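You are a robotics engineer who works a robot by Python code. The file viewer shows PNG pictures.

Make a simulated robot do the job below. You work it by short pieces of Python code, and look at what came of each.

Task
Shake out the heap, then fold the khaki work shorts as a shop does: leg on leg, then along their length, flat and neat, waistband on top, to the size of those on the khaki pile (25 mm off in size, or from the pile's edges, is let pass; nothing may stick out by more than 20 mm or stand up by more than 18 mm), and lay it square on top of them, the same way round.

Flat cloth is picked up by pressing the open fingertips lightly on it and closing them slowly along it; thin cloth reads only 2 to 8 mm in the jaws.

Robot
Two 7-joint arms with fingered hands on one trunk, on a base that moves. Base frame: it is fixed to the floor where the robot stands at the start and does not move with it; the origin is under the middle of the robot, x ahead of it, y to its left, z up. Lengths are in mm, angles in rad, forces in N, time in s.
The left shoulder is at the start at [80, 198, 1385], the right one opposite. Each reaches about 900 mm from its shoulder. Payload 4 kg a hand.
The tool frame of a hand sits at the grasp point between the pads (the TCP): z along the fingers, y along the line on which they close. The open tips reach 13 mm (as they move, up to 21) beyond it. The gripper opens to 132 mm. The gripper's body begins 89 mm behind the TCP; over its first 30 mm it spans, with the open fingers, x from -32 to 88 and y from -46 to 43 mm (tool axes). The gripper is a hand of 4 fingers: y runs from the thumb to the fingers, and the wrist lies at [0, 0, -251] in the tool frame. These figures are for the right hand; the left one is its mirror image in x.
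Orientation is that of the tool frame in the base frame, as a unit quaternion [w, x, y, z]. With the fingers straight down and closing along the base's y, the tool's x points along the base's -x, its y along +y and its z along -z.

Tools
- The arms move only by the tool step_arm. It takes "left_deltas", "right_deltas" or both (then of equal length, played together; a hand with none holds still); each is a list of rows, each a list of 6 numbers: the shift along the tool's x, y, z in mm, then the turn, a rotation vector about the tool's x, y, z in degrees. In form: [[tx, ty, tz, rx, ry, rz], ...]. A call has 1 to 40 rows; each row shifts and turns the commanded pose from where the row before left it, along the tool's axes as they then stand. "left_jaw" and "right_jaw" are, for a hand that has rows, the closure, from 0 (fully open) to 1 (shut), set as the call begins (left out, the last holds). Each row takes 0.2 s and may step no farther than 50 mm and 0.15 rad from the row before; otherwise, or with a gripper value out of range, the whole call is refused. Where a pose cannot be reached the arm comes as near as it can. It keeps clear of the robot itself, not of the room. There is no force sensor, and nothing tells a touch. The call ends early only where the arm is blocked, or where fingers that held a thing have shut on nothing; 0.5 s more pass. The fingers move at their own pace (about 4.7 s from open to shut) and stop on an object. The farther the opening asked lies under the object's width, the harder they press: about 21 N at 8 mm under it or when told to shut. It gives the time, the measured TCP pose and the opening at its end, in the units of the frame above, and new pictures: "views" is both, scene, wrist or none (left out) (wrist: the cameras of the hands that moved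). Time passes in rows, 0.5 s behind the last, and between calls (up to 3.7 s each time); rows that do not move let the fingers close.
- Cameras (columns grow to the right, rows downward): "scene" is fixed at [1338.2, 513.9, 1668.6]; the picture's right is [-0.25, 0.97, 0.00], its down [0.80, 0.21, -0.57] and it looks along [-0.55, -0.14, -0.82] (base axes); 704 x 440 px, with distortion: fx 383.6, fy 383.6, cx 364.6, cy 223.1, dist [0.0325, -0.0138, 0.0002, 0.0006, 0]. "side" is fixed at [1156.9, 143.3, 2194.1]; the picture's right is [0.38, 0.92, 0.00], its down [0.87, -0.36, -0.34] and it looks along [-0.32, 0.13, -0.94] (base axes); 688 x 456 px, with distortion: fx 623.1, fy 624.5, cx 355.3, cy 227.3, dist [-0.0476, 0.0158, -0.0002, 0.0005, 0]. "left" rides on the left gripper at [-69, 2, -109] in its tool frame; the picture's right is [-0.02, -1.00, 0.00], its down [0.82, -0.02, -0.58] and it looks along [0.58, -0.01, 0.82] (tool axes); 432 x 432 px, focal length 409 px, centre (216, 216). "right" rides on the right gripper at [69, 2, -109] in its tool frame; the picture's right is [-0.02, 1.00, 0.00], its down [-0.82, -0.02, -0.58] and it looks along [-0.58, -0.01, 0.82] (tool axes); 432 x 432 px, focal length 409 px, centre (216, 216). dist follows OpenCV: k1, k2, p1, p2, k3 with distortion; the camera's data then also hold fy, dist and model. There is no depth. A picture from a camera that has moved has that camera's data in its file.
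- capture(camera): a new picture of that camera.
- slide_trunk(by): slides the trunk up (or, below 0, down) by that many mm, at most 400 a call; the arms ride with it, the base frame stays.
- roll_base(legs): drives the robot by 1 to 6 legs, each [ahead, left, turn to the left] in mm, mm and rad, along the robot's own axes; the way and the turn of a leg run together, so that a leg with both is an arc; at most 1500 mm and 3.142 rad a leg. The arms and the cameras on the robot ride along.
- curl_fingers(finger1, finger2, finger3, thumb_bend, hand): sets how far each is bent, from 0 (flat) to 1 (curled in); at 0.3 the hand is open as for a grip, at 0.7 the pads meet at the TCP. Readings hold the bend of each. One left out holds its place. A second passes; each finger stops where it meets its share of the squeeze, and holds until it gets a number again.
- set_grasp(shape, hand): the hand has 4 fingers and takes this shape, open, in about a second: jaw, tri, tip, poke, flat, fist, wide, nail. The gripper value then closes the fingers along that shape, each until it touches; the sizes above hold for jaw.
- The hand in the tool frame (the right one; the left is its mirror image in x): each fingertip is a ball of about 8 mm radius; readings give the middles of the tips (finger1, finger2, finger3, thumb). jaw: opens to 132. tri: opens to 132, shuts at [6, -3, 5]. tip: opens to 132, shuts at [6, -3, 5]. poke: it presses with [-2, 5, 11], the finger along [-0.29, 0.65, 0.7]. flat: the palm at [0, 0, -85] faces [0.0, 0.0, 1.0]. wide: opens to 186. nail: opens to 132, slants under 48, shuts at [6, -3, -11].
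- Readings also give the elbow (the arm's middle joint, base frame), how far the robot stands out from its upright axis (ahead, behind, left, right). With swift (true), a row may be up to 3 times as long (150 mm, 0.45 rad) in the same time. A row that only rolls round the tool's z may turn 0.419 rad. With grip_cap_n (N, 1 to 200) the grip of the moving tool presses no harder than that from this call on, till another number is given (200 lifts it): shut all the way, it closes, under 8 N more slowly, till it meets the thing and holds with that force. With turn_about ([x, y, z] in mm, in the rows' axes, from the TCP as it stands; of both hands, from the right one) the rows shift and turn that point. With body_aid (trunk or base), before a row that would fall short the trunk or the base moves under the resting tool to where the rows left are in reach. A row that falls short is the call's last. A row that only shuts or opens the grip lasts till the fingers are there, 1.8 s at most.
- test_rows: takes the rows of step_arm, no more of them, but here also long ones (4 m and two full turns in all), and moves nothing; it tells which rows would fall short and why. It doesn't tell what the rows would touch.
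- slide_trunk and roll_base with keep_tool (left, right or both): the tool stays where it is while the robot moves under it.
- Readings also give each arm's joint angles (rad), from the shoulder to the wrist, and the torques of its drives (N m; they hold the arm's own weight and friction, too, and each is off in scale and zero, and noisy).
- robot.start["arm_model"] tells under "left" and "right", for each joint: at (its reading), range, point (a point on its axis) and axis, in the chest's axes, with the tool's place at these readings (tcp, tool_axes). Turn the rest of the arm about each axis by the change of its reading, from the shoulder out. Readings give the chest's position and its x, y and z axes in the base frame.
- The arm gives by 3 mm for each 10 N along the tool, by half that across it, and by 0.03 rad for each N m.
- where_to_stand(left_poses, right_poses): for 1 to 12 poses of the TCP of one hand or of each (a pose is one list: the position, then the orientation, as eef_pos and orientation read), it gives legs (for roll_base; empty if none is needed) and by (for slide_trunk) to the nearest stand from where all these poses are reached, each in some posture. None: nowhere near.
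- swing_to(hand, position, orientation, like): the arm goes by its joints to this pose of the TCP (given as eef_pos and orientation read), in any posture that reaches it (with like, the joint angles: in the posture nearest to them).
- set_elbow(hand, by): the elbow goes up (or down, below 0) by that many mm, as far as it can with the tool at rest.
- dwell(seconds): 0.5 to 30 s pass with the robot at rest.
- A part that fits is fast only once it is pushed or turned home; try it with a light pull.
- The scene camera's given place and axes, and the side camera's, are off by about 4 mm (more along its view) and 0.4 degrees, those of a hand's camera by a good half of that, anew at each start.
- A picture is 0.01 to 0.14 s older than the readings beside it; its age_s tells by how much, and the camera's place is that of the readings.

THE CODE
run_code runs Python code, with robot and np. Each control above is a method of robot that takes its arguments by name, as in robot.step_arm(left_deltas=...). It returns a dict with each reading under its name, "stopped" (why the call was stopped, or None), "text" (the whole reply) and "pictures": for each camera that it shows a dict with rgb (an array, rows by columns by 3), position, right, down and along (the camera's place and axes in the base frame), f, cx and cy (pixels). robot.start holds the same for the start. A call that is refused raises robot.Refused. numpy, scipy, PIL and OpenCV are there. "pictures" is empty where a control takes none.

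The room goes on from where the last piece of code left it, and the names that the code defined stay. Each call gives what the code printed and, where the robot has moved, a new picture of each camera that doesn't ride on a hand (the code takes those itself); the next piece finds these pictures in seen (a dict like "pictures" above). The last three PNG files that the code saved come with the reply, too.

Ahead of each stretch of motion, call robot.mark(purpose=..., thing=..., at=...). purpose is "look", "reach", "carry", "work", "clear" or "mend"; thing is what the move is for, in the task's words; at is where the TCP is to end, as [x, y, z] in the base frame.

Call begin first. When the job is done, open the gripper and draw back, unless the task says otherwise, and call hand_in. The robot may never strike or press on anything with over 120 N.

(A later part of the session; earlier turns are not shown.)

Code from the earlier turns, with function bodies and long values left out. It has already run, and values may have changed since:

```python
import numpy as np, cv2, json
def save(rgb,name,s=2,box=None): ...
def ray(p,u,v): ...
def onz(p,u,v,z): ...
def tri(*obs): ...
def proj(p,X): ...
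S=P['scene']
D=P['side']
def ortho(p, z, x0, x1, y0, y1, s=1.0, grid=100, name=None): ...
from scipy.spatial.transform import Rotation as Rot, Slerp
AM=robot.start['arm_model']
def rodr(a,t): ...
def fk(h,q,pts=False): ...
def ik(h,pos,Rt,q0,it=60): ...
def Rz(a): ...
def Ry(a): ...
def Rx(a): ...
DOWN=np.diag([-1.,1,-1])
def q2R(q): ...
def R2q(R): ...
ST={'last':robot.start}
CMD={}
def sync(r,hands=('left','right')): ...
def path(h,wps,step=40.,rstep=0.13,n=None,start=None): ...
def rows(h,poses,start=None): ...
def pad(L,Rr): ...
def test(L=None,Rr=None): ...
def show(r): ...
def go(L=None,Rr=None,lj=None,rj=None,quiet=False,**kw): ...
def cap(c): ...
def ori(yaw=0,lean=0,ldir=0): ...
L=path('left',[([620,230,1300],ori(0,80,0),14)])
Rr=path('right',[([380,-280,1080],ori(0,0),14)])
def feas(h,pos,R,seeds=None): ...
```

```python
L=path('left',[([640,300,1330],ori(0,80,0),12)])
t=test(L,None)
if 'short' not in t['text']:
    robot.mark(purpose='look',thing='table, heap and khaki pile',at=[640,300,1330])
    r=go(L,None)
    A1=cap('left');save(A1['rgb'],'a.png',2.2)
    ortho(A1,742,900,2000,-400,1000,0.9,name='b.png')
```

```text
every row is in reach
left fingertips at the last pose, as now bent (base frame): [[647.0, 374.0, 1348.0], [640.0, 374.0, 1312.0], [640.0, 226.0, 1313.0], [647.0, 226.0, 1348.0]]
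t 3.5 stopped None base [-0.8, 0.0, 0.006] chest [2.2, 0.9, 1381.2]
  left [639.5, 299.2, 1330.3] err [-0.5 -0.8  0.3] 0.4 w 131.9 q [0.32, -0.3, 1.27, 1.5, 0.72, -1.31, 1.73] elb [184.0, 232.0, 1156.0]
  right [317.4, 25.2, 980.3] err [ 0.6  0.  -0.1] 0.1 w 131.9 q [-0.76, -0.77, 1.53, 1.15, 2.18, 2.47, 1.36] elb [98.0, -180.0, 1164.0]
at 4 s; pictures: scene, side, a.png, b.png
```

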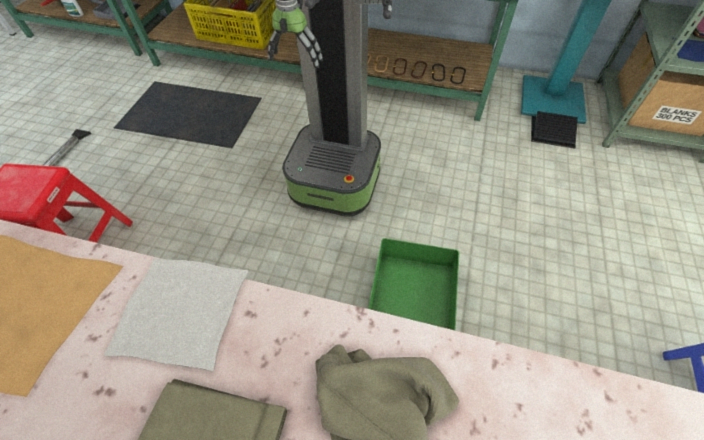

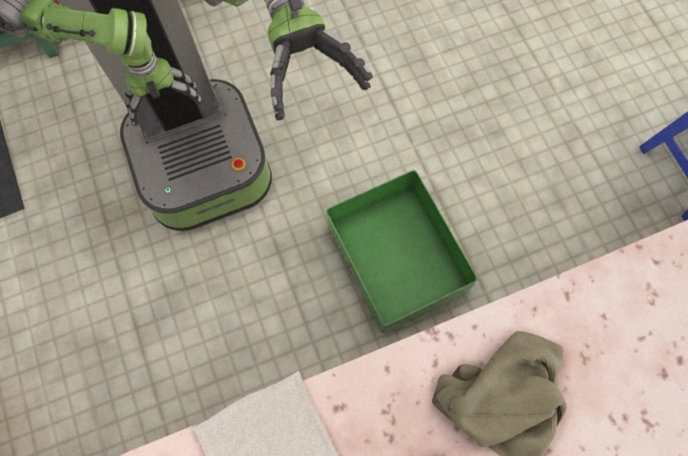

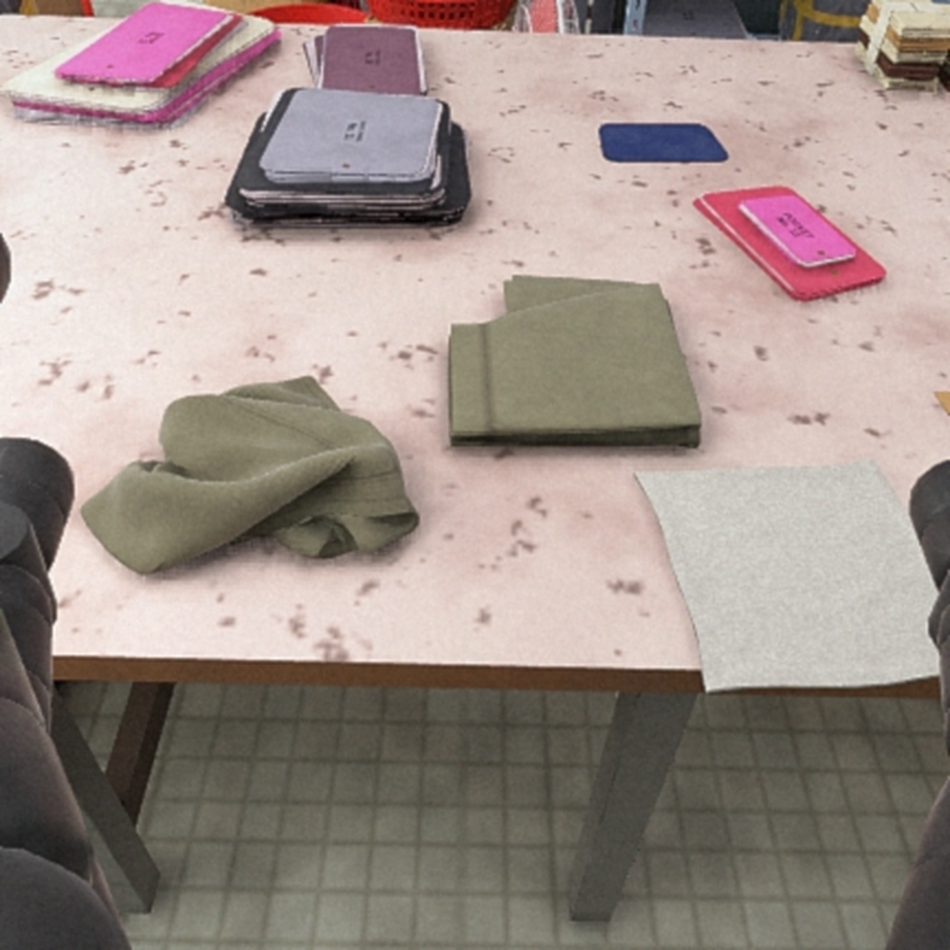

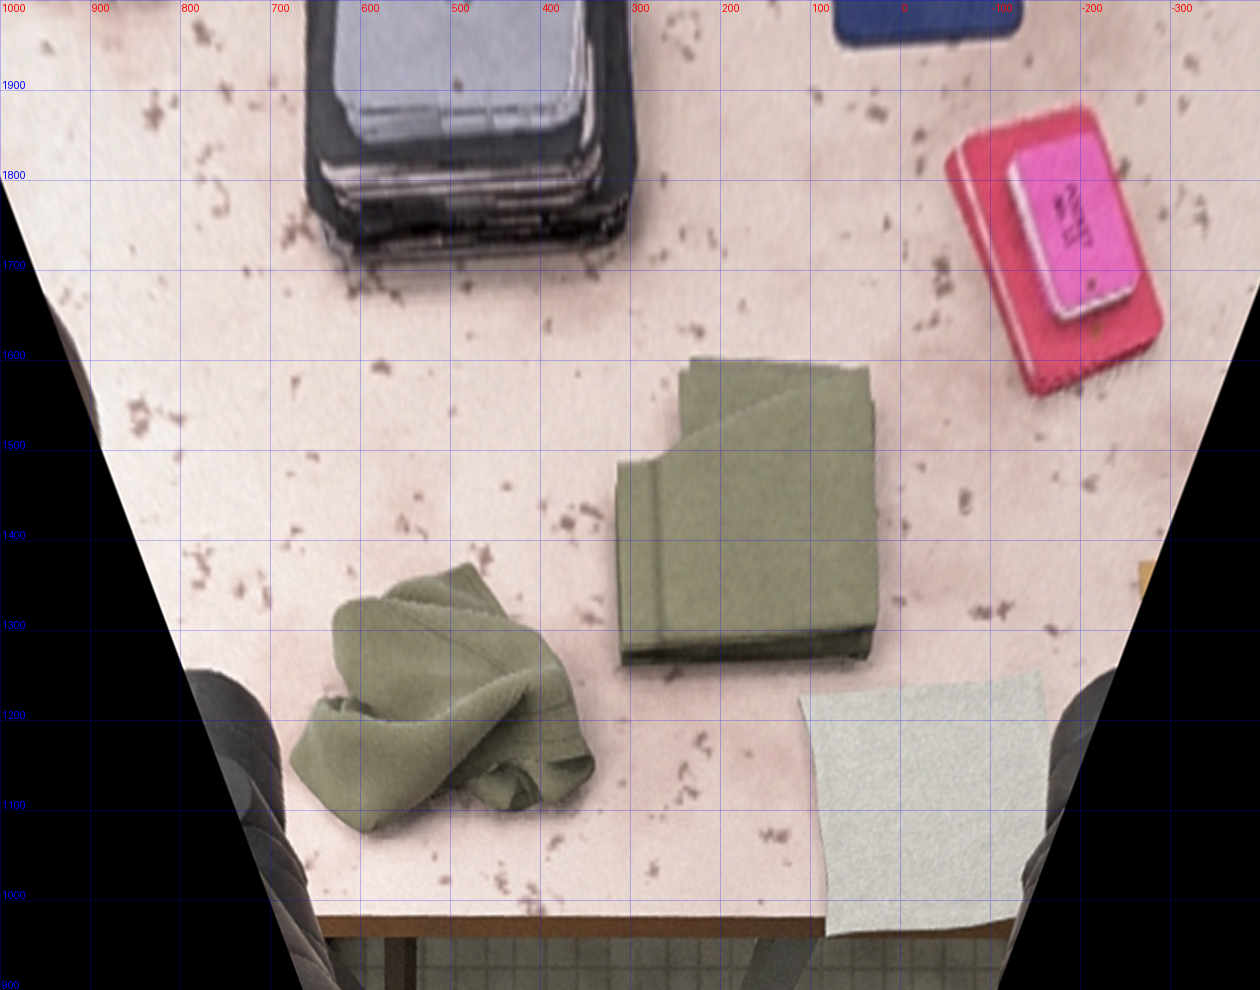

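```python
save(A1['rgb'],'a.png',8,(190,110,335,215))
save(A1['rgb'],'b.png',7,(25,155,205,275))
k=2.2
for n,a,b,c in [('greycorner',(497,541),(597,743),(706,691)),('stain1',(500,628),(678,816),(626,586)),('stain2',(612,626),(774,738),(484,617)),('stain',(536,579),(668,749),(618,652))]:
    o=[(S,a[0]/2-.25,a[1]/2-.25),(D,b[0]/2-.25,b[1]/2-.25),(A1,c[0]/k-.27,c[1]/k-.27)]
    print(n,tri(*o),tri(o[0],o[2]),tri(o[1],o[2]))
print('leg1',onz(A1,570/k,920/k,0),onz(A1,610/k,920/k,0))
print('leg2',onz(A1,150/k,912/k,0),onz(A1,160/k,875/k,0))
```

```text
greycorner (array([949.7,  89.8, 755.3]), [4.3, 4.1, 3.5]) (array([952.4,  88.7, 752.9]), [3.0, 3.0]) (array([946.6,  90.1, 764.3]), [0.7, 0.7])
stain1 (array([1059.8,  144.8,  755.1]), [4.5, 4.8, 3.3]) (array([1063.2,  143.7,  752.4]), [2.6, 2.6]) (array([1055.4,  144.6,  764. ]), [0.8, 0.8])
stain2 (array([1022.2,  277.6,  753.7]), [4.6, 5.1, 4.0]) (array([1025.7,  276.9,  750.8]), [3.0, 3.0]) (array([1017.8,  276.1,  763.5]), [1.7, 1.7])
stain (array([987.2, 161.2, 754.8]), [4.7, 4.8, 4.4]) (array([990.3, 159.8, 751.7]), [3.4, 3.4]) (array([983.2, 160.8, 764.8]), [1.7, 1.7])
leg1 [1019.90832807  116.25298445    0.        ] [1020.72817741   56.17894234    0.        ]
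leg2 [1022.59995018  740.53711491    0.        ] [1076.26071119  739.14737859    0.        ]
at 4 s; pictures: a.png, b.png
```

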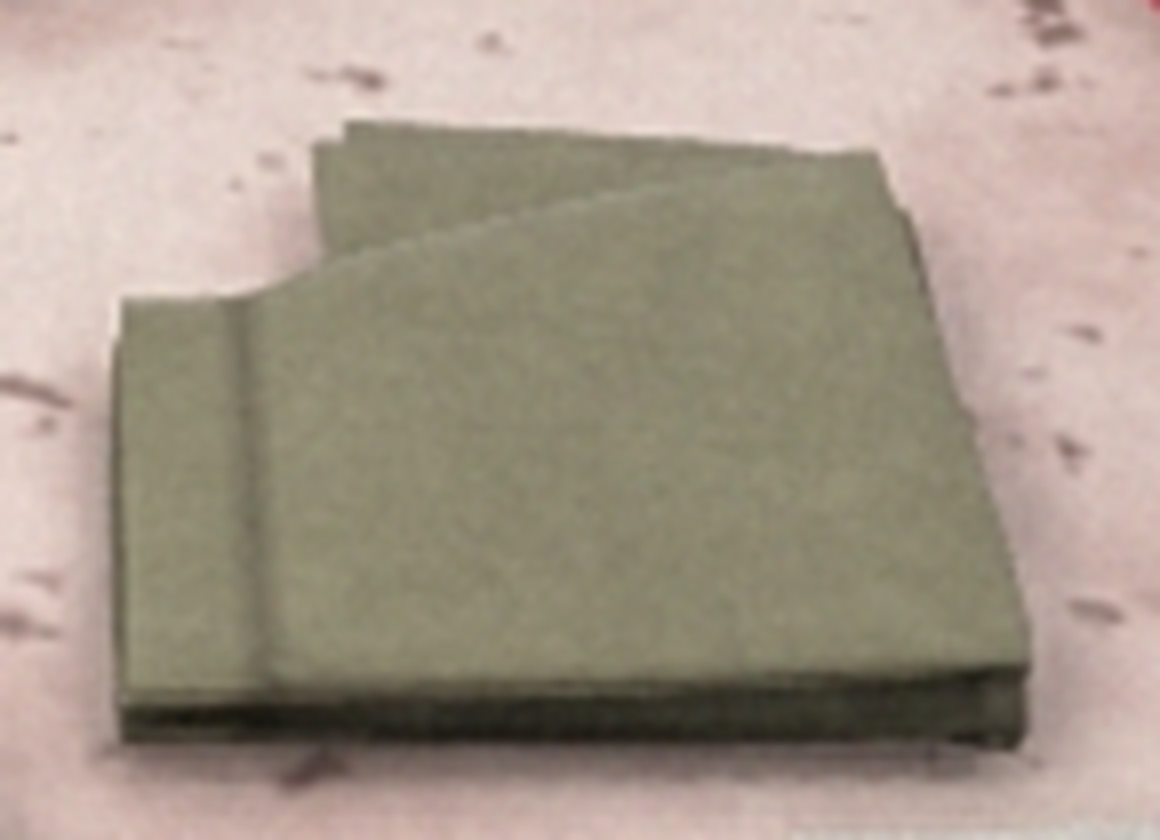

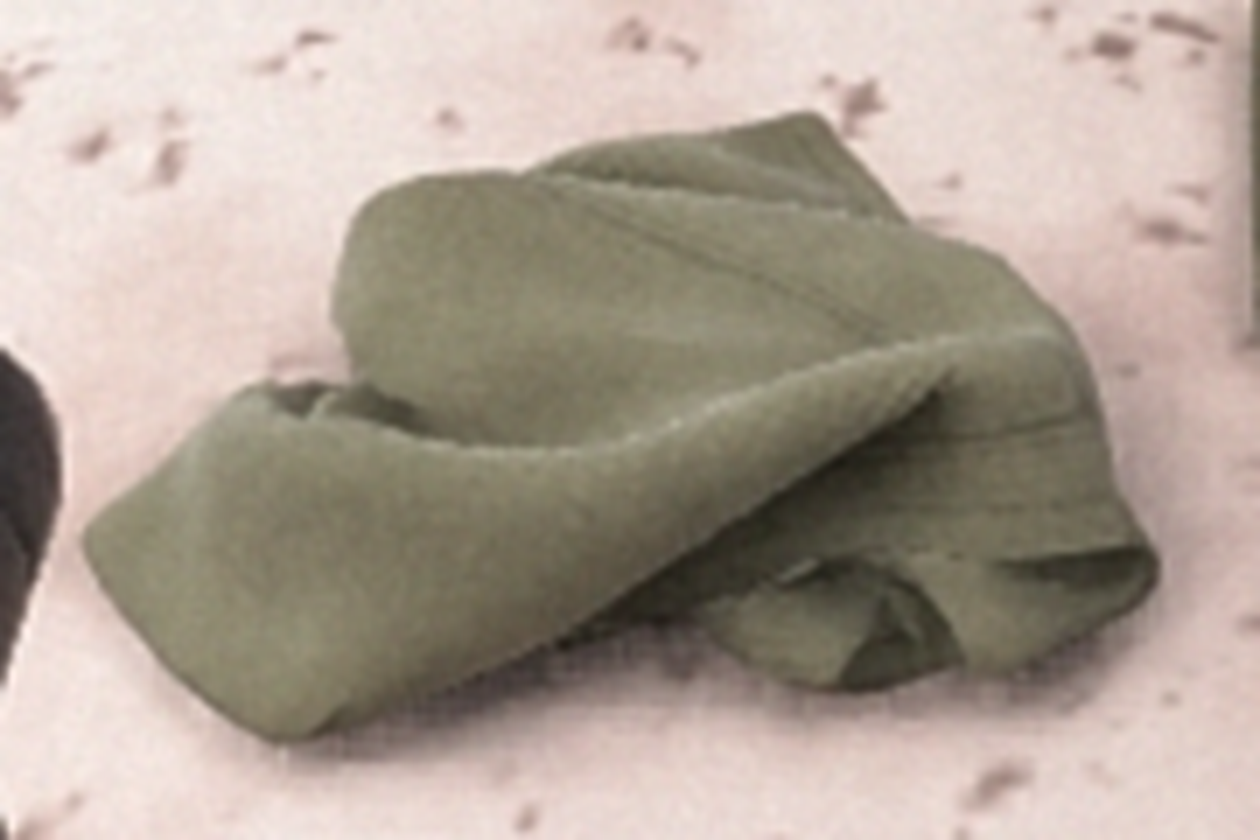

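```python
robot.mark(purpose='reach',thing='heap of khaki shorts (drive round the crate)',at=[317,1035,980])
r=robot.roll_base(legs=[[0,1010,0]]);sync(r);show(r);print(r['text'][:200])
A2=cap('left');B2=cap('right');save(A2['rgb'],'a.png',2.2);save(B2['rgb'],'c.png',2)
ortho(A2,753,900,2000,600,2000,0.9,name='b.png');
```

```text
t 9.3 stopped None base [-4.0, 1030.0, 0.01] chest [-3.3, 1035.7, 1381.2]
  left [630.8, 1340.0, 1330.2] err [0. 0. 0.] 0.0 w 131.9 q [0.31, -0.3, 1.27, 1.51, 0.72, -1.31, 1.73] elb [177.0, 1266.0, 1156.0]
  right [311.7, 1062.2, 980.3] err [0. 0. 0.] 0.0 w 131.9 q [-0.75, -0.77, 1.53, 1.15, 2.18, 2.47, 1.36] elb [95.0, 853.0, 1164.0]
t: 9.3
left_eef_pos: [630.8, 1340.0, 1330.2]
left_orientation: [0.643, -0.006, 0.765, 0.0]
left_width: 131.9
left_shape: jaw
left_bend: [0.3, 0.3, 0.3, 0.3]
left_fingertips: [[-17.6, 73.7, 4.7], [17.8
at 9 s; pictures: scene, side, a.png, c.png, b.png
```

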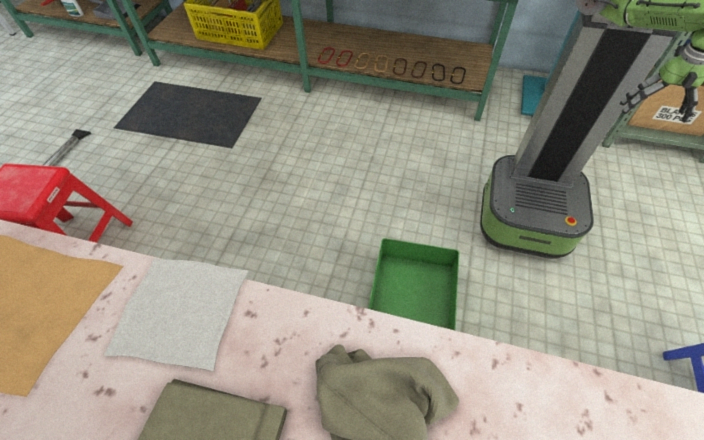

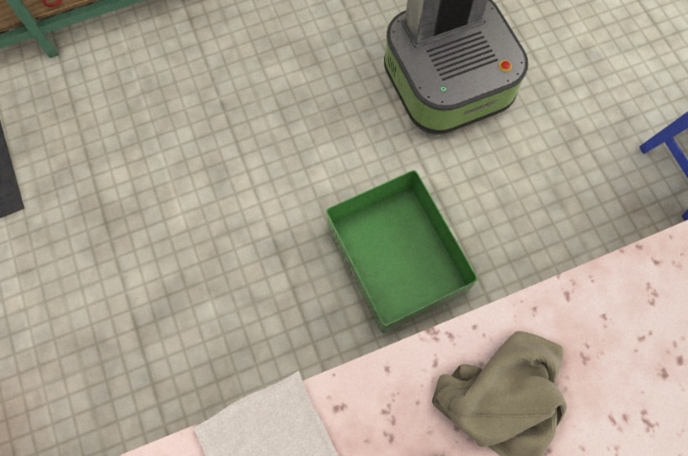

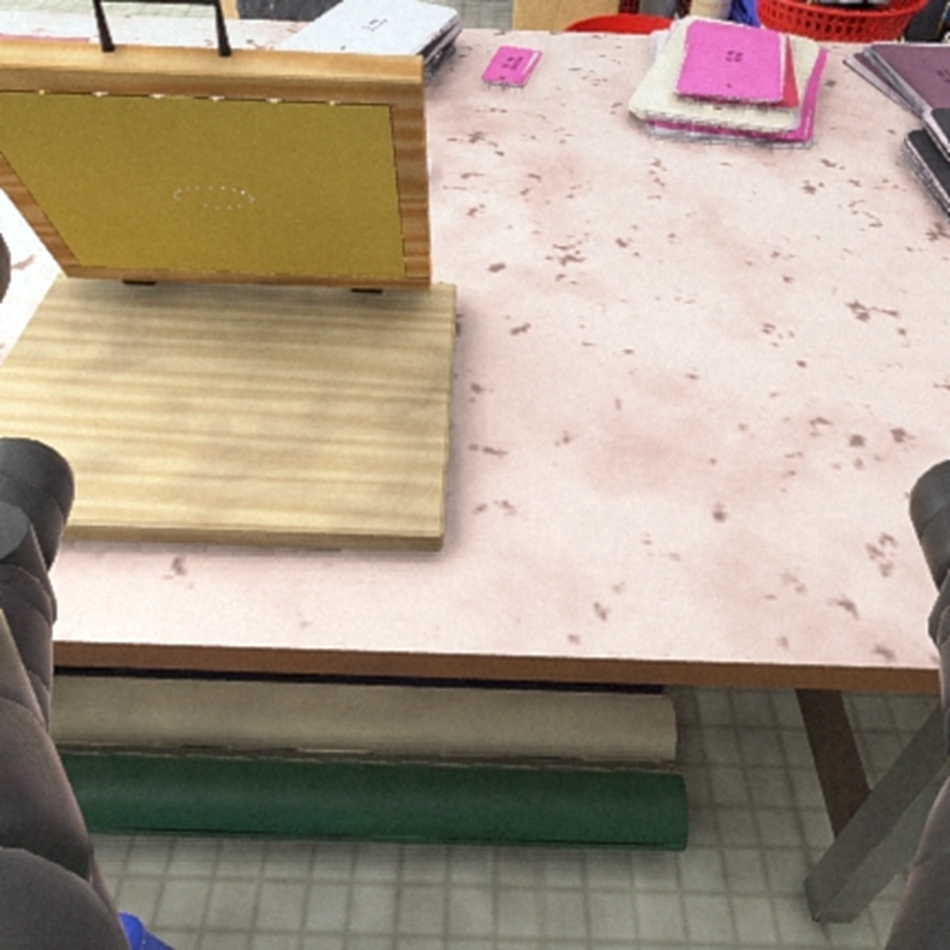

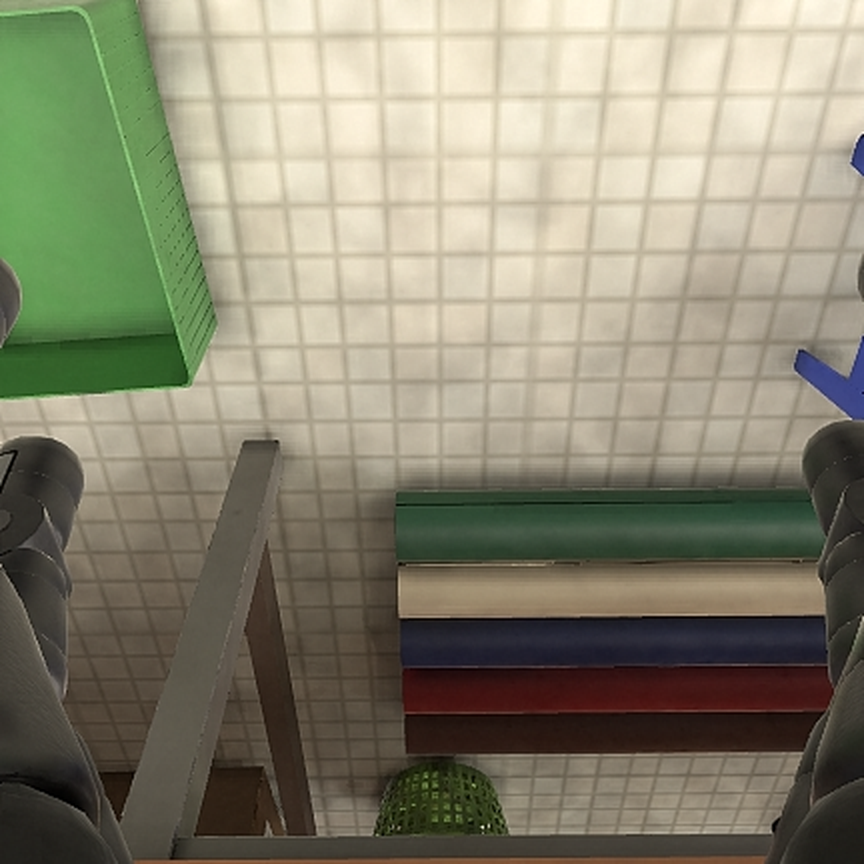

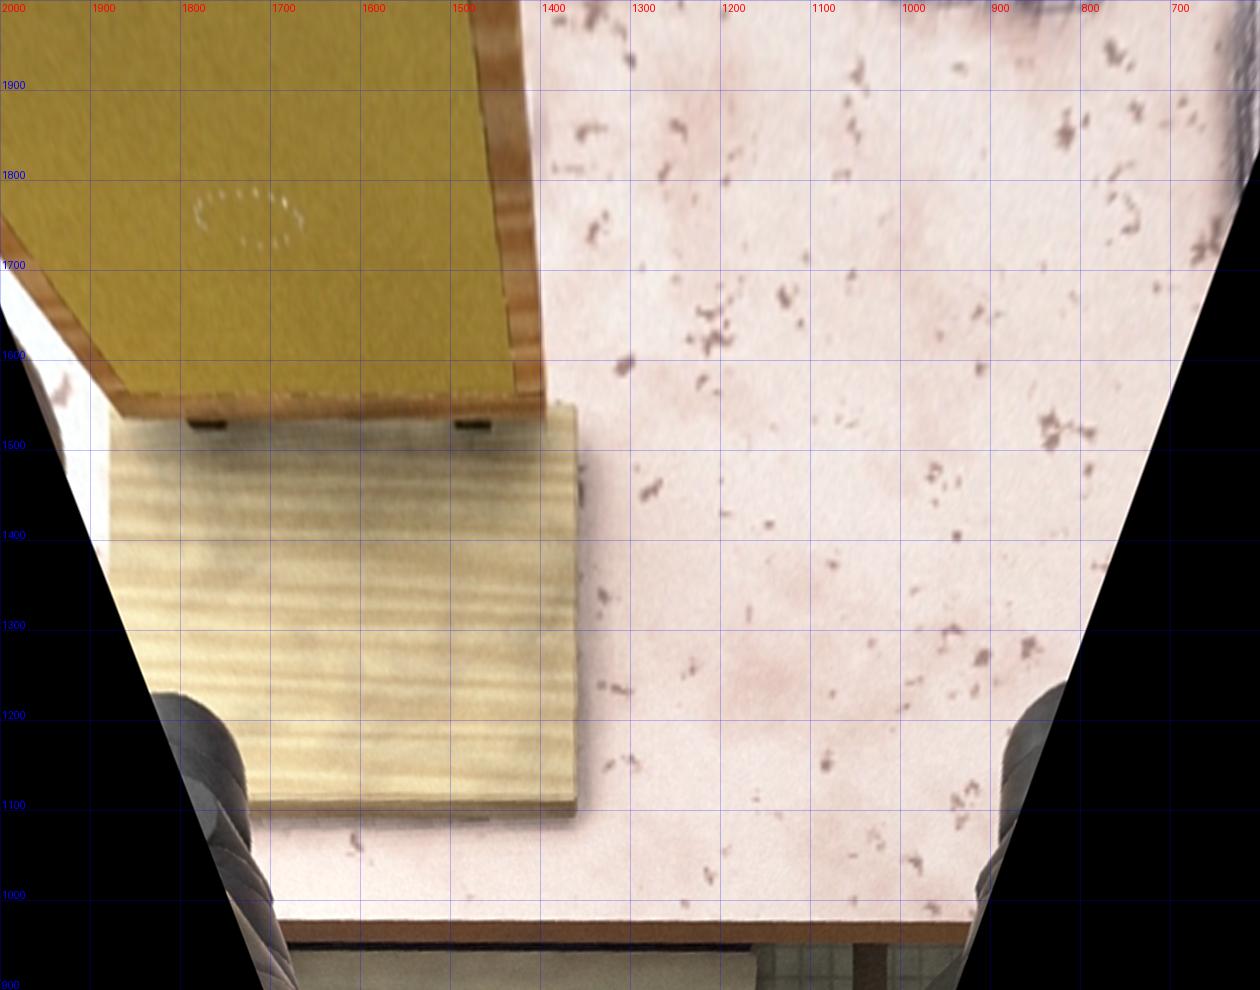

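```python
print('rolls',onz(B2,200,245,0),'crate',onz(B2,108,163,0),onz(B2,94,193,140),'leg',onz(B2,140,220,0))
b0=np.array([-3.3,1035.7,0]);bt=np.array([790,1012,0]);hd=-10
def rel(pw): return b0+Rz(0.5-hd)@(np.array(pw,float)-bt)
pl=rel([1230,1090,1230]);pr=rel([1030,470,975]);print(pl,pr)
L=path('left',[(pl,ori(0,45,0),16)]);Rr=path('right',[(pr,ori(10),16)])
t=test(L,Rr)
```

```text
rolls [1129.91937151  989.39885743    0.        ] crate [810.99808134 726.41205027   0.        ] [829.3063927  715.81877232 140.        ] leg [1021.77081348  796.34415319    0.        ]
[ 415.11778834 1192.57751401 1230.        ] [331.45283263 546.51236622 975.        ]
right hand would fall short: row 8, 9, 10, 11, 12, 13, 14, 15, 16 (row 8: the arm would meet the robot's body; short by 12.0 mm and 0.0 rad; another posture of the arm reaches the last pose; with body_aid the robot looks for a place from which the rows are in reach)
left fingertips at the last pose, as now bent (base frame): [[431.0, 1265.0, 1240.0], [406.0, 1265.0, 1214.0], [406.0, 1117.0, 1214.0], [431.0, 1117.0, 1239.0]]
right fingertips at the last pose, as now bent (base frame): [[301.0, 615.0, 970.0], [336.0, 621.0, 970.0], [362.0, 475.0, 970.0], [327.0, 469.0, 970.0]]
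at 9 s; pictures: scene, side
```

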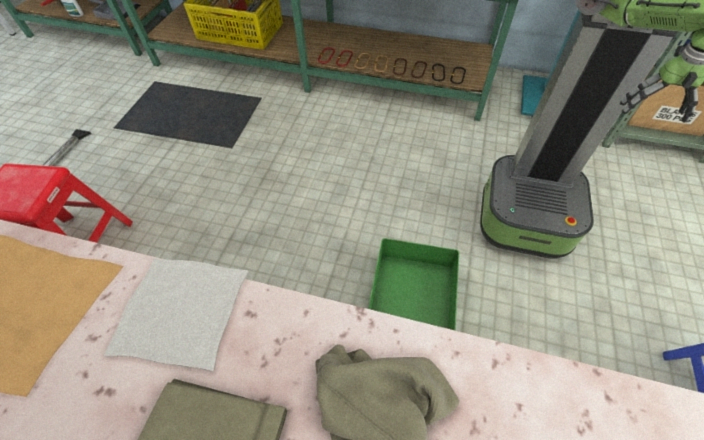

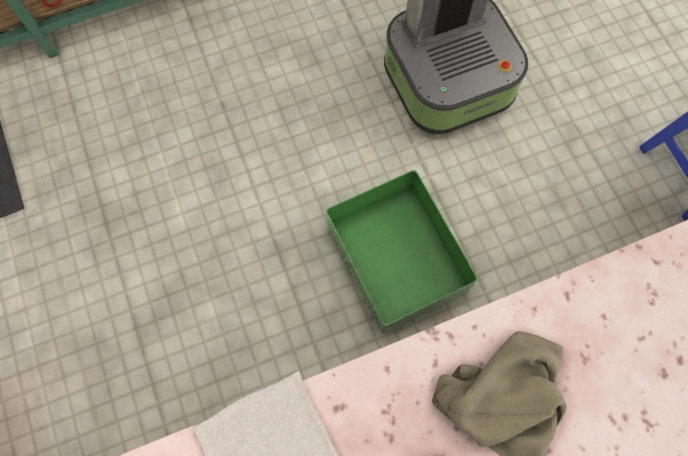

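```python
from scipy.interpolate import CubicSpline, PchipInterpolator
def spl(h,wps,n=None,step=40.,rstep=.125,start=None,ease=.5):
    p,R=start if start is not None else CMD[h]
    Ps=[p];Rs=[R]
    for w in wps: Ps.append(np.array(w[0],float));Rs.append(Rs[-1] if w[1] is None else w[1])
    Ps=np.array(Ps)
    d=[max(np.linalg.norm(Ps[i+1]-Ps[i])/step,np.linalg.norm(Rot.from_matrix(Rs[i].T@Rs[i+1]).as_rotvec())/rstep,1e-3) for i in range(len(Ps)-1)]
    s=np.r_[0,np.cumsum(d)];f=PchipInterpolator(s,Ps,axis=0) if len(Ps)>2 else (lambda t:Ps[0]+np.outer(t/s[-1],Ps[1]-Ps[0]))
    sl=Slerp(s,Rot.from_matrix(np.array(Rs)))
    m=n or max(2,int(np.ceil(s[-1]*1.15)))
    while True:
        u=np.arange(1,m+1)/m;u=u-ease*.5*np.sin(2*np.pi*u)/(2*np.pi);t=np.clip(u*s[-1],0,s[-1])
        out=list(zip(f(t),sl(t).as_matrix()))
        rw=np.array(rows(h,out,start=(p,R)))
        if np.linalg.norm(rw[:,:3],axis=1).max()<49 and np.radians(np.linalg.norm(rw[:,3:],axis=1)).max()<.148: return out
        m+=1
def both(wl,wr,**kw):
    n=max(len(spl('left',wl,**kw)),len(spl('right',wr,**kw)));kw['n']=n
    return spl('left',wl,**kw),spl('right',wr,**kw)
def ok(t): return t['text'].startswith('every row is in reach')
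L,Rr=both([(pl,ori(0,45,0))],[([470,830,980],ori(5)),(pr,ori(10))])
print(len(L));t=test(L,Rr)
if ok(t):
    robot.mark(purpose='reach',thing='heap of khaki shorts',at=[1030,470,975])
    go(L,Rr)
    r=robot.roll_base(legs=[[793,-28,np.radians(0)]]);sync(r);show(r)
```

```text
18
every row is in reach
left fingertips at the last pose, as now bent (base frame): [[431.0, 1265.0, 1240.0], [406.0, 1265.0, 1214.0], [406.0, 1117.0, 1214.0], [431.0, 1117.0, 1239.0]]
right fingertips at the last pose, as now bent (base frame): [[301.0, 615.0, 970.0], [336.0, 621.0, 970.0], [362.0, 475.0, 970.0], [327.0, 469.0, 970.0]]
t 14.1 stopped None base [-4.0, 1029.6, 0.01] chest [-4.1, 1031.4, 1378.1]
  left [414.6, 1190.3, 1231.1] err [-0.5 -2.3  1.1] 0.4 w 131.9 q [-0.26, -1.14, 1.66, 2.01, 0.58, -2.18, 2.48] elb [36.0, 1240.0, 1180.0]
  right [331.5, 544.4, 974.5] err [ 0.  -2.1 -0.5] 0.3 w 131.9 q [0.86, -0.52, 1.6, 0.75, 2.3, 2.3, -0.3] elb [130.0, 775.0, 1184.0]
t 26.5 stopped stopped in leg 1: the robot was blocked; the commanded pose is now the measured one base [739.6, 1007.2, -0.004] chest [743.7, 1008.9, 1378.0]
  left [1164.2, 1162.8, 1229.7] err [0. 0. 0.] 0.0 w 131.9 q [-0.26, -1.14, 1.66, 2.01, 0.58, -2.18, 2.48] elb [784.0, 1217.0, 1180.0]
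  right [1072.2, 517.8, 974.1] err [0. 0. 0.] 0.0 w 131.9 q [0.86, -0.53, 1.6, 0.75, 2.3, 2.3, -0.3] elb [872.0, 751.0, 1184.0]
at 26 s; pictures: scene, side
```

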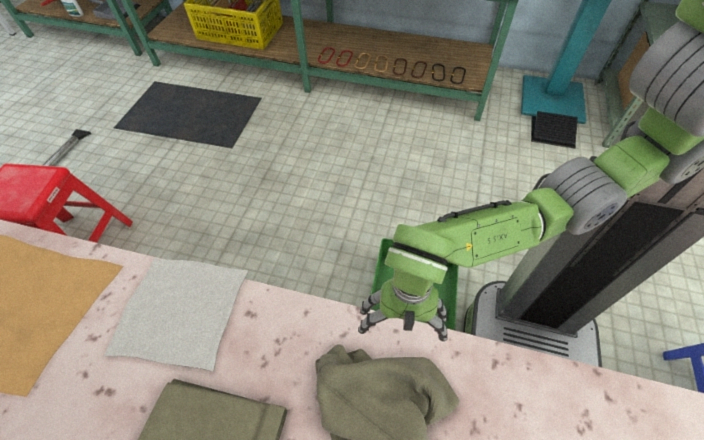

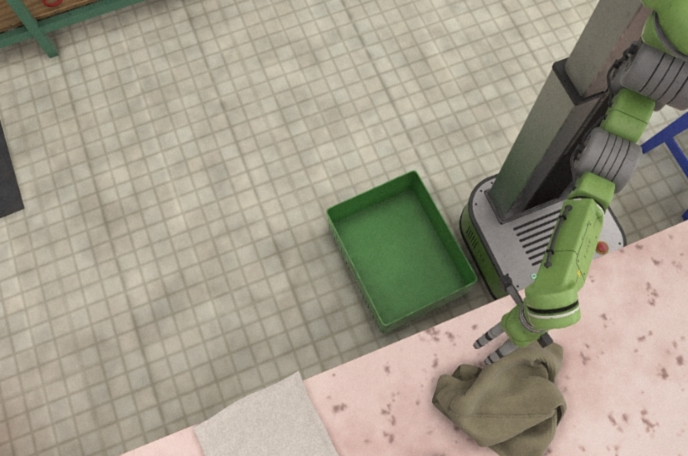

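```python
print(r['text'])
A3=cap('left');B3=cap('right');save(A3['rgb'],'a.png',2);save(B3['rgb'],'b.png',2.4)
D3=seen['side'];ortho(D3,240,300,1200,500,1400,1.0,name='c.png');
```

```text
t: 26.5
left_eef_pos: [1164.2, 1162.8, 1229.7]
left_orientation: [0.383, 0.004, 0.924, 0.001]
left_width: 131.9
left_shape: jaw
left_bend: [0.3, 0.3, 0.3, 0.3]
left_fingertips: [[-17.6, 73.7, 4.7], [17.8, 73.6, 5.1], [18.6, -74.1, 5.0], [-18.7, -74.5, 4.8]]
left_joint angles: [-0.257, -1.14, 1.655, 2.009, 0.579, -2.178, 2.477]
left_joint torques: [0.16, 0.89, 9.63, 6.34, 0.01, 0.32, -0.1]
left_elbow: [784.0, 1217.0, 1180.0]
right_eef_pos: [1072.2, 517.8, 974.1]
right_orientation: [0.0, -0.081, 0.997, -0.001]
right_width: 131.9
right_shape: jaw
right_bend: [0.3, 0.3, 0.3, 0.3]
right_fingertips: [[18.2, 74.3, 5.1], [-17.6, 74.2, 4.5], [-17.0, -73.8, 5.2], [17.8, -74.1, 5.2]]
right_joint angles: [0.864, -0.527, 1.599, 0.754, 2.302, 2.3, -0.298]
right_joint torques: [0.77, 8.02, 13.22, 6.06, 0.12, 0.18, 0.02]
right_elbow: [872.0, 751.0, 1184.0]
trunk travel left (down, up): [-788.0, 52.0]
robot x, y, heading: [739.6, 1007.2, -0.004]
stands out: [450.0, 280.0, 300.0, 580.0]
chest position: [743.7, 1008.9, 1378.0]
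chest axes: [[1.0, -0.0024, -0.0027], [0.0024, 1.0, 0.0006], [0.0027, -0.0006, 1.0]]
stopped in leg 1: the robot was blocked; the commanded pose is now the measured one
at 26 s; pictures: a.png, b.png, c.png
```

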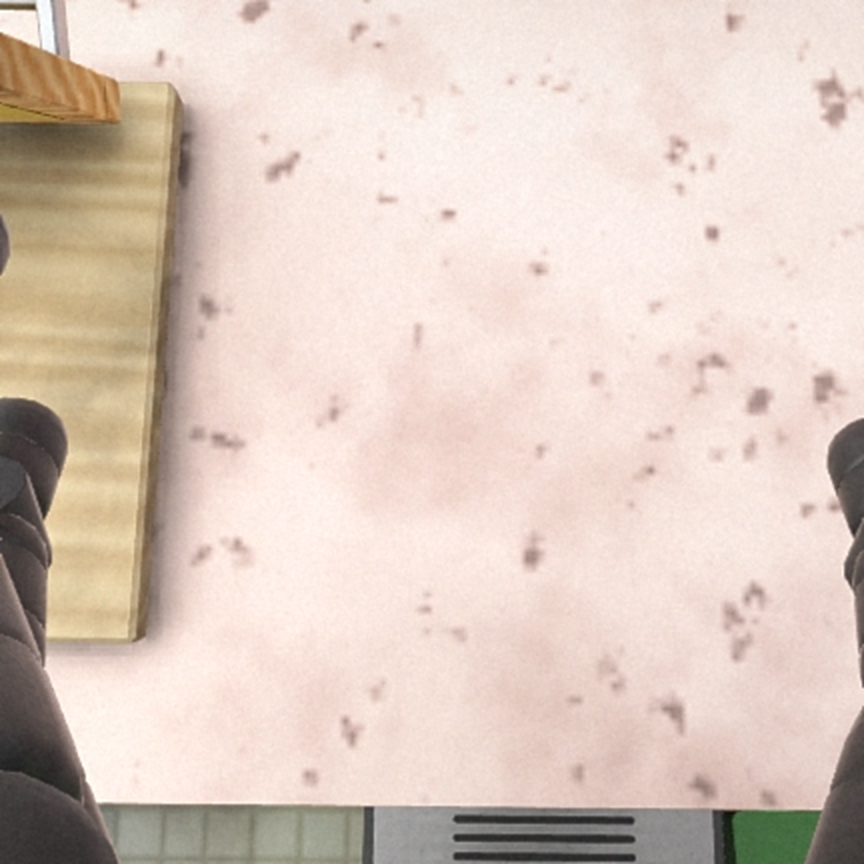

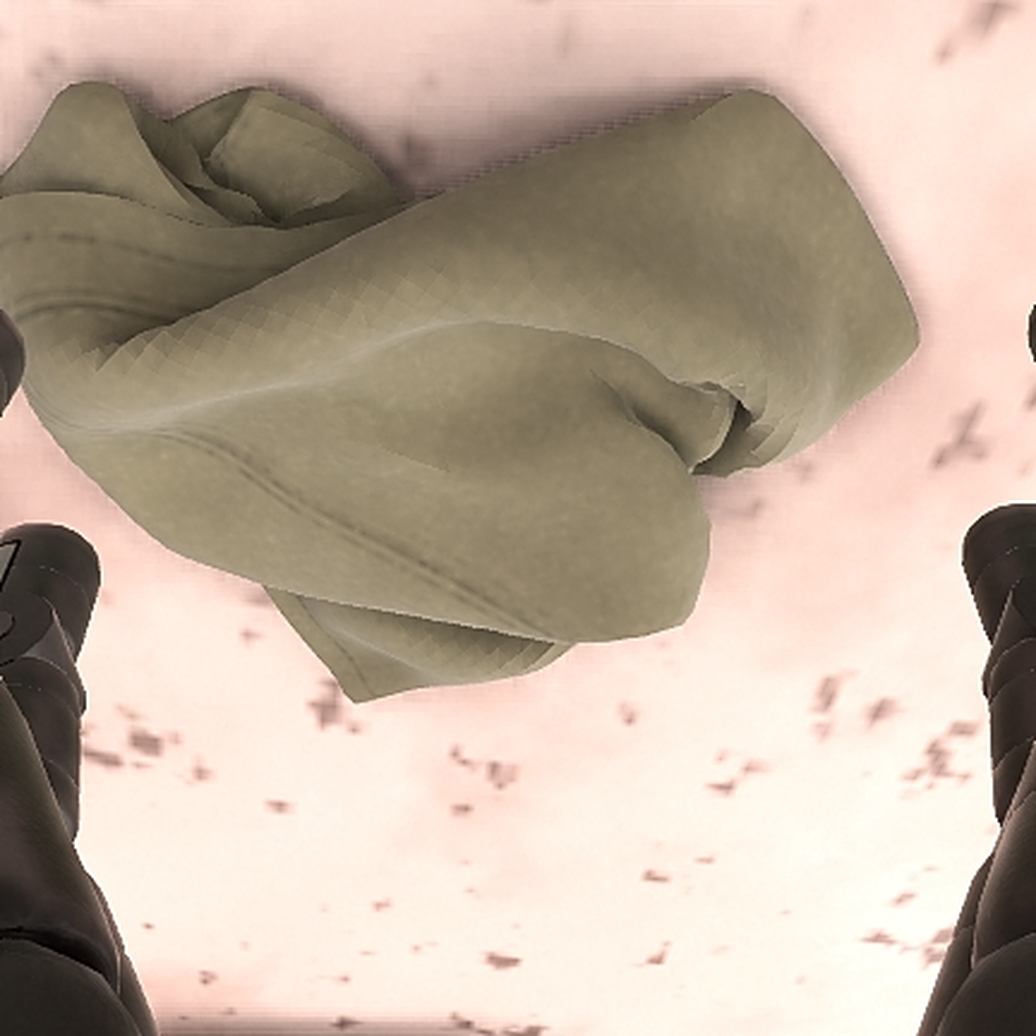

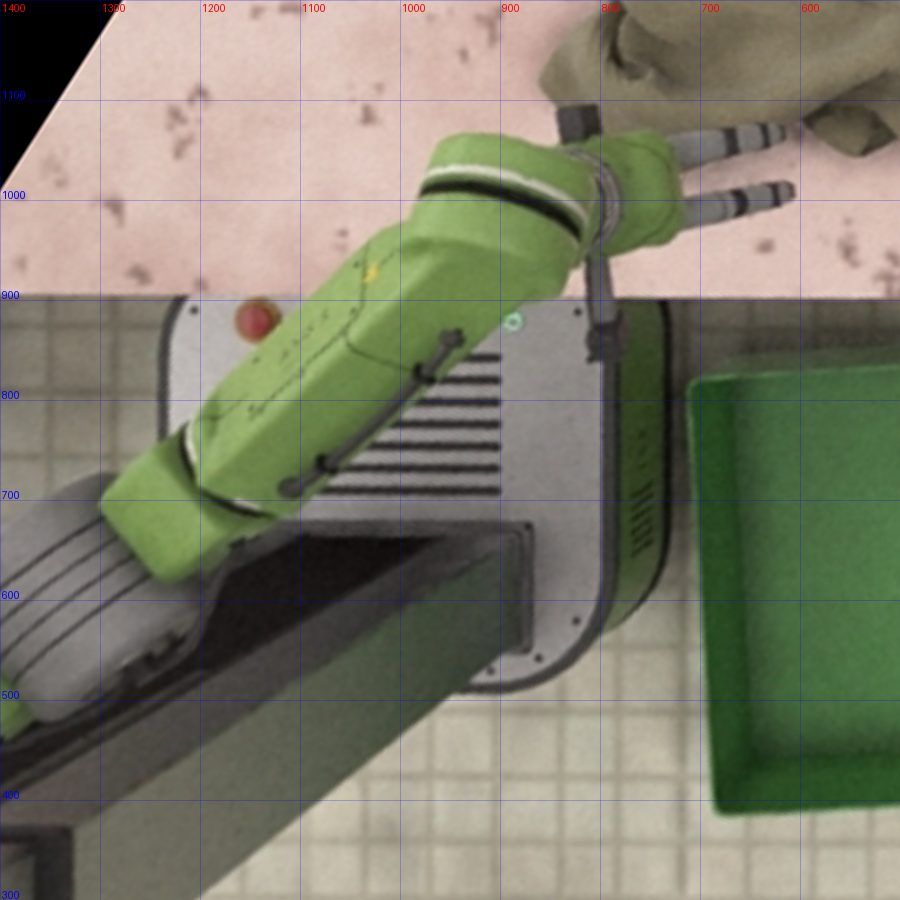

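```python
def zp(x,y,s,box=(0,0)): return (box[0]+x/s-.5+.5/s, box[1]+y/s-.5+.5/s)
# table height from the hand cameras
print(tri((A2,*zp(719,513,2.2)),(A3,*zp(532,551,2))),tri((A2,*zp(857,440,2.2)),(A3,*zp(760,400,2))),tri((A2,*zp(573,638,2.2)),(A3,*zp(310,777,2))))
print('tipR',tri((A1,*zp(1157,560,7,(25,155))),(D,*zp(63,408,5,(420,320))),(S,*zp(785,125,4,(120,330)))))
print('bump1',tri((A1,*zp(1000,668,7,(25,155))),(D,*zp(115,275,5,(420,320))),(B3,*zp(90,85,2.4))))
print('bump2',tri((A1,*zp(843,683,7,(25,155))),(D,*zp(203,230,5,(420,320))),(B3,*zp(252,90,2.4))))
print('hem corner',tri((A1,*zp(815,114,7,(25,155))),(B3,*zp(357,702,2.4))))
print('left tip',tri((A1,*zp(85,540,7,(25,155))),(B3,*zp(918,335,2.4)),(D,*zp(712,140,5,(420,320)))))
print('seam',tri((A1,*zp(880,333,7,(25,155))),(B3,*zp(260,475,2.4))))
def enh(rgb,g=2.2):
    a=rgb.astype(np.float32);b=cv2.GaussianBlur(a,(0,0),6)
    return np.clip(110+(b-110)*1.2+(cv2.GaussianBlur(a,(0,0),.6)-b)*g,0,255).astype(np.uint8)
save(enh(B3['rgb']),'a.png',5,(0,20,220,240))
save(enh(D['rgb']),'b.png',10,(425,350,505,440))
save(enh(A1['rgb']),'c.png',10,(110,185,200,260))
```

```text
(array([1153.3, 1082.1,  753.1]), [0.6, 0.6]) (array([1268. ,  908.9,  754.8]), [0.2, 0.2]) (array([ 996.3, 1239.2,  753.4]), [0.1, 0.1])
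tipR (array([1128.6,  341.8,  767.8]), [4.3, 6.1, 5.6])
bump1 (array([1082.1,  386.3,  772. ]), [4.9, 3.4, 4.1])
bump2 (array([1078.7,  432.4,  767.6]), [5.4, 2.9, 4.3])
hem corner (array([1361.4,  475.6,  747.9]), [2.9, 2.9])
left tip (array([1129.8,  664.8,  767.2]), [2.2, 0.7, 2.0])
seam (array([1220.2,  434.9,  771.4]), [4.2, 4.2])
at 26 s; pictures: a.png, b.png, c.png
```

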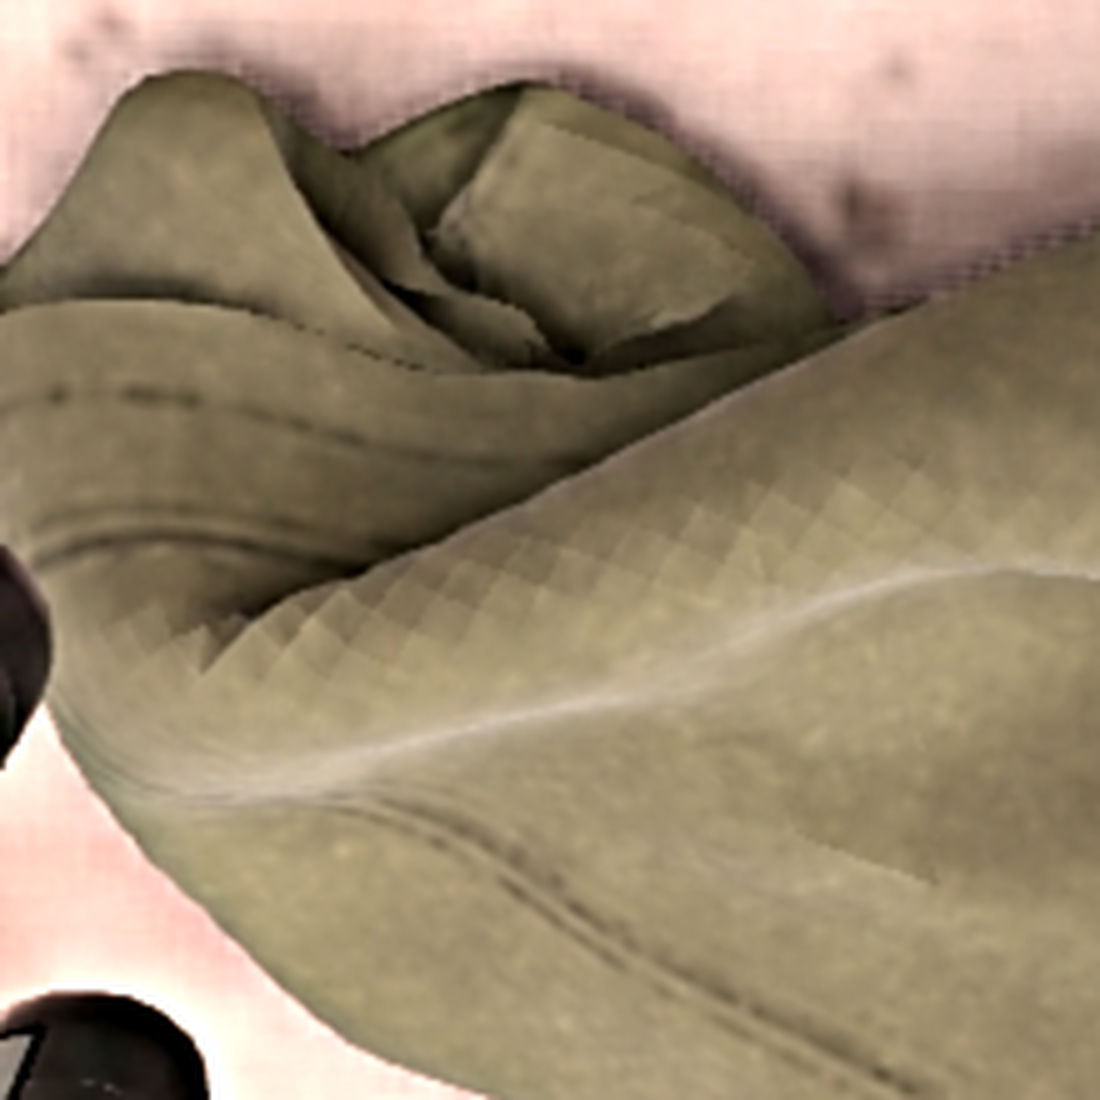

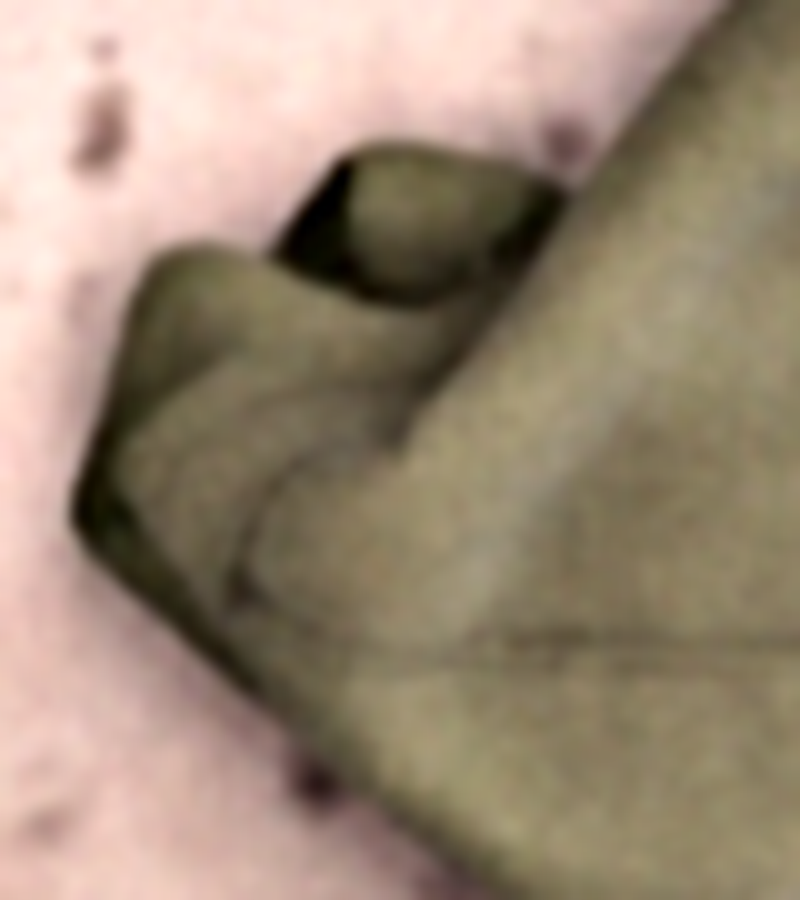

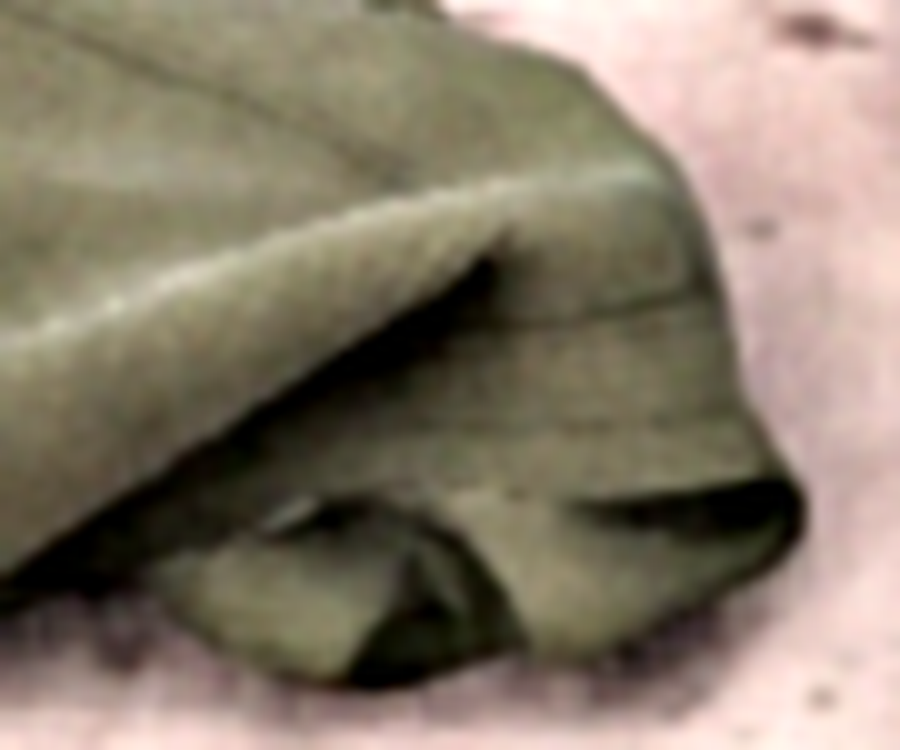

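```python
TZ=753.5
for a in [(120,470),(240,590),(200,520)]: print(onz(D,*zp(*a,10,(425,350)),790).round(0))
for a in [(780,478),(705,295),(560,500)]: print(onz(A1,*zp(*a,10,(110,185)),790).round(0))
print('wb seam junction',tri((D,*zp(240,590,10,(425,350))),(A1,*zp(700,295,10,(110,185)))))
print('wb corner',tri((D,*zp(115,475,10,(425,350))),(A1,*zp(770,478,10,(110,185)))))
G=np.array([1145,362,773.])
for R_ in (ori(0),ori(0,12,0),ori(0,12,-55),ori(30,15,-60)):
    Rr=spl('right',[(G+[0,0,90],R_),(G,R_)]);test(None,Rr)
```

```text
[1118.  352.  790.]
[1151.  366.  790.]
[1134.  364.  790.]
[1118.  342.  790.]
[1171.  361.  790.]
[1110.  387.  790.]
wb seam junction (array([1150.9,  361.2,  810. ]), [1.2, 1.2])
wb corner (array([1118. ,  347.3,  790.2]), [3.3, 3.3])
right hand would fall short: row 9 (row 9: the arm is stretched; short by 16.0 mm and 0.0 rad; the last pose is in reach with the trunk moved by -150.0 mm; with body_aid the robot looks for a place from which the rows are in reach)
right fingertips at the last pose, as now bent (base frame): [[1126.0, 436.0, 769.0], [1162.0, 436.0, 769.0], [1162.0, 288.0, 769.0], [1126.0, 288.0, 769.0]]
right hand would fall short: row 9 (row 9: joint 5 at its end (1 is at the shoulder); short by 27.0 mm and 0.0 rad; another posture of the arm reaches the last pose; with body_aid the robot looks for a place from which the rows are in reach)
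right fingertips at the last pose, as now bent (base frame): [[1127.0, 436.0, 765.0], [1163.0, 436.0, 773.0], [1162.0, 288.0, 773.0], [1127.0, 288.0, 765.0]]
every row is in reach
right fingertips at the last pose, as now bent (base frame): [[1127.0, 433.0, 754.0], [1163.0, 434.0, 758.0], [1161.0, 288.0, 784.0], [1126.0, 288.0, 779.0]]
every row is in reach
right fingertips at the last pose, as now bent (base frame): [[1093.0, 414.0, 750.0], [1125.0, 432.0, 750.0], [1196.0, 308.0, 788.0], [1165.0, 290.0, 788.0]]
at 26 s; pictures: scene, side
```

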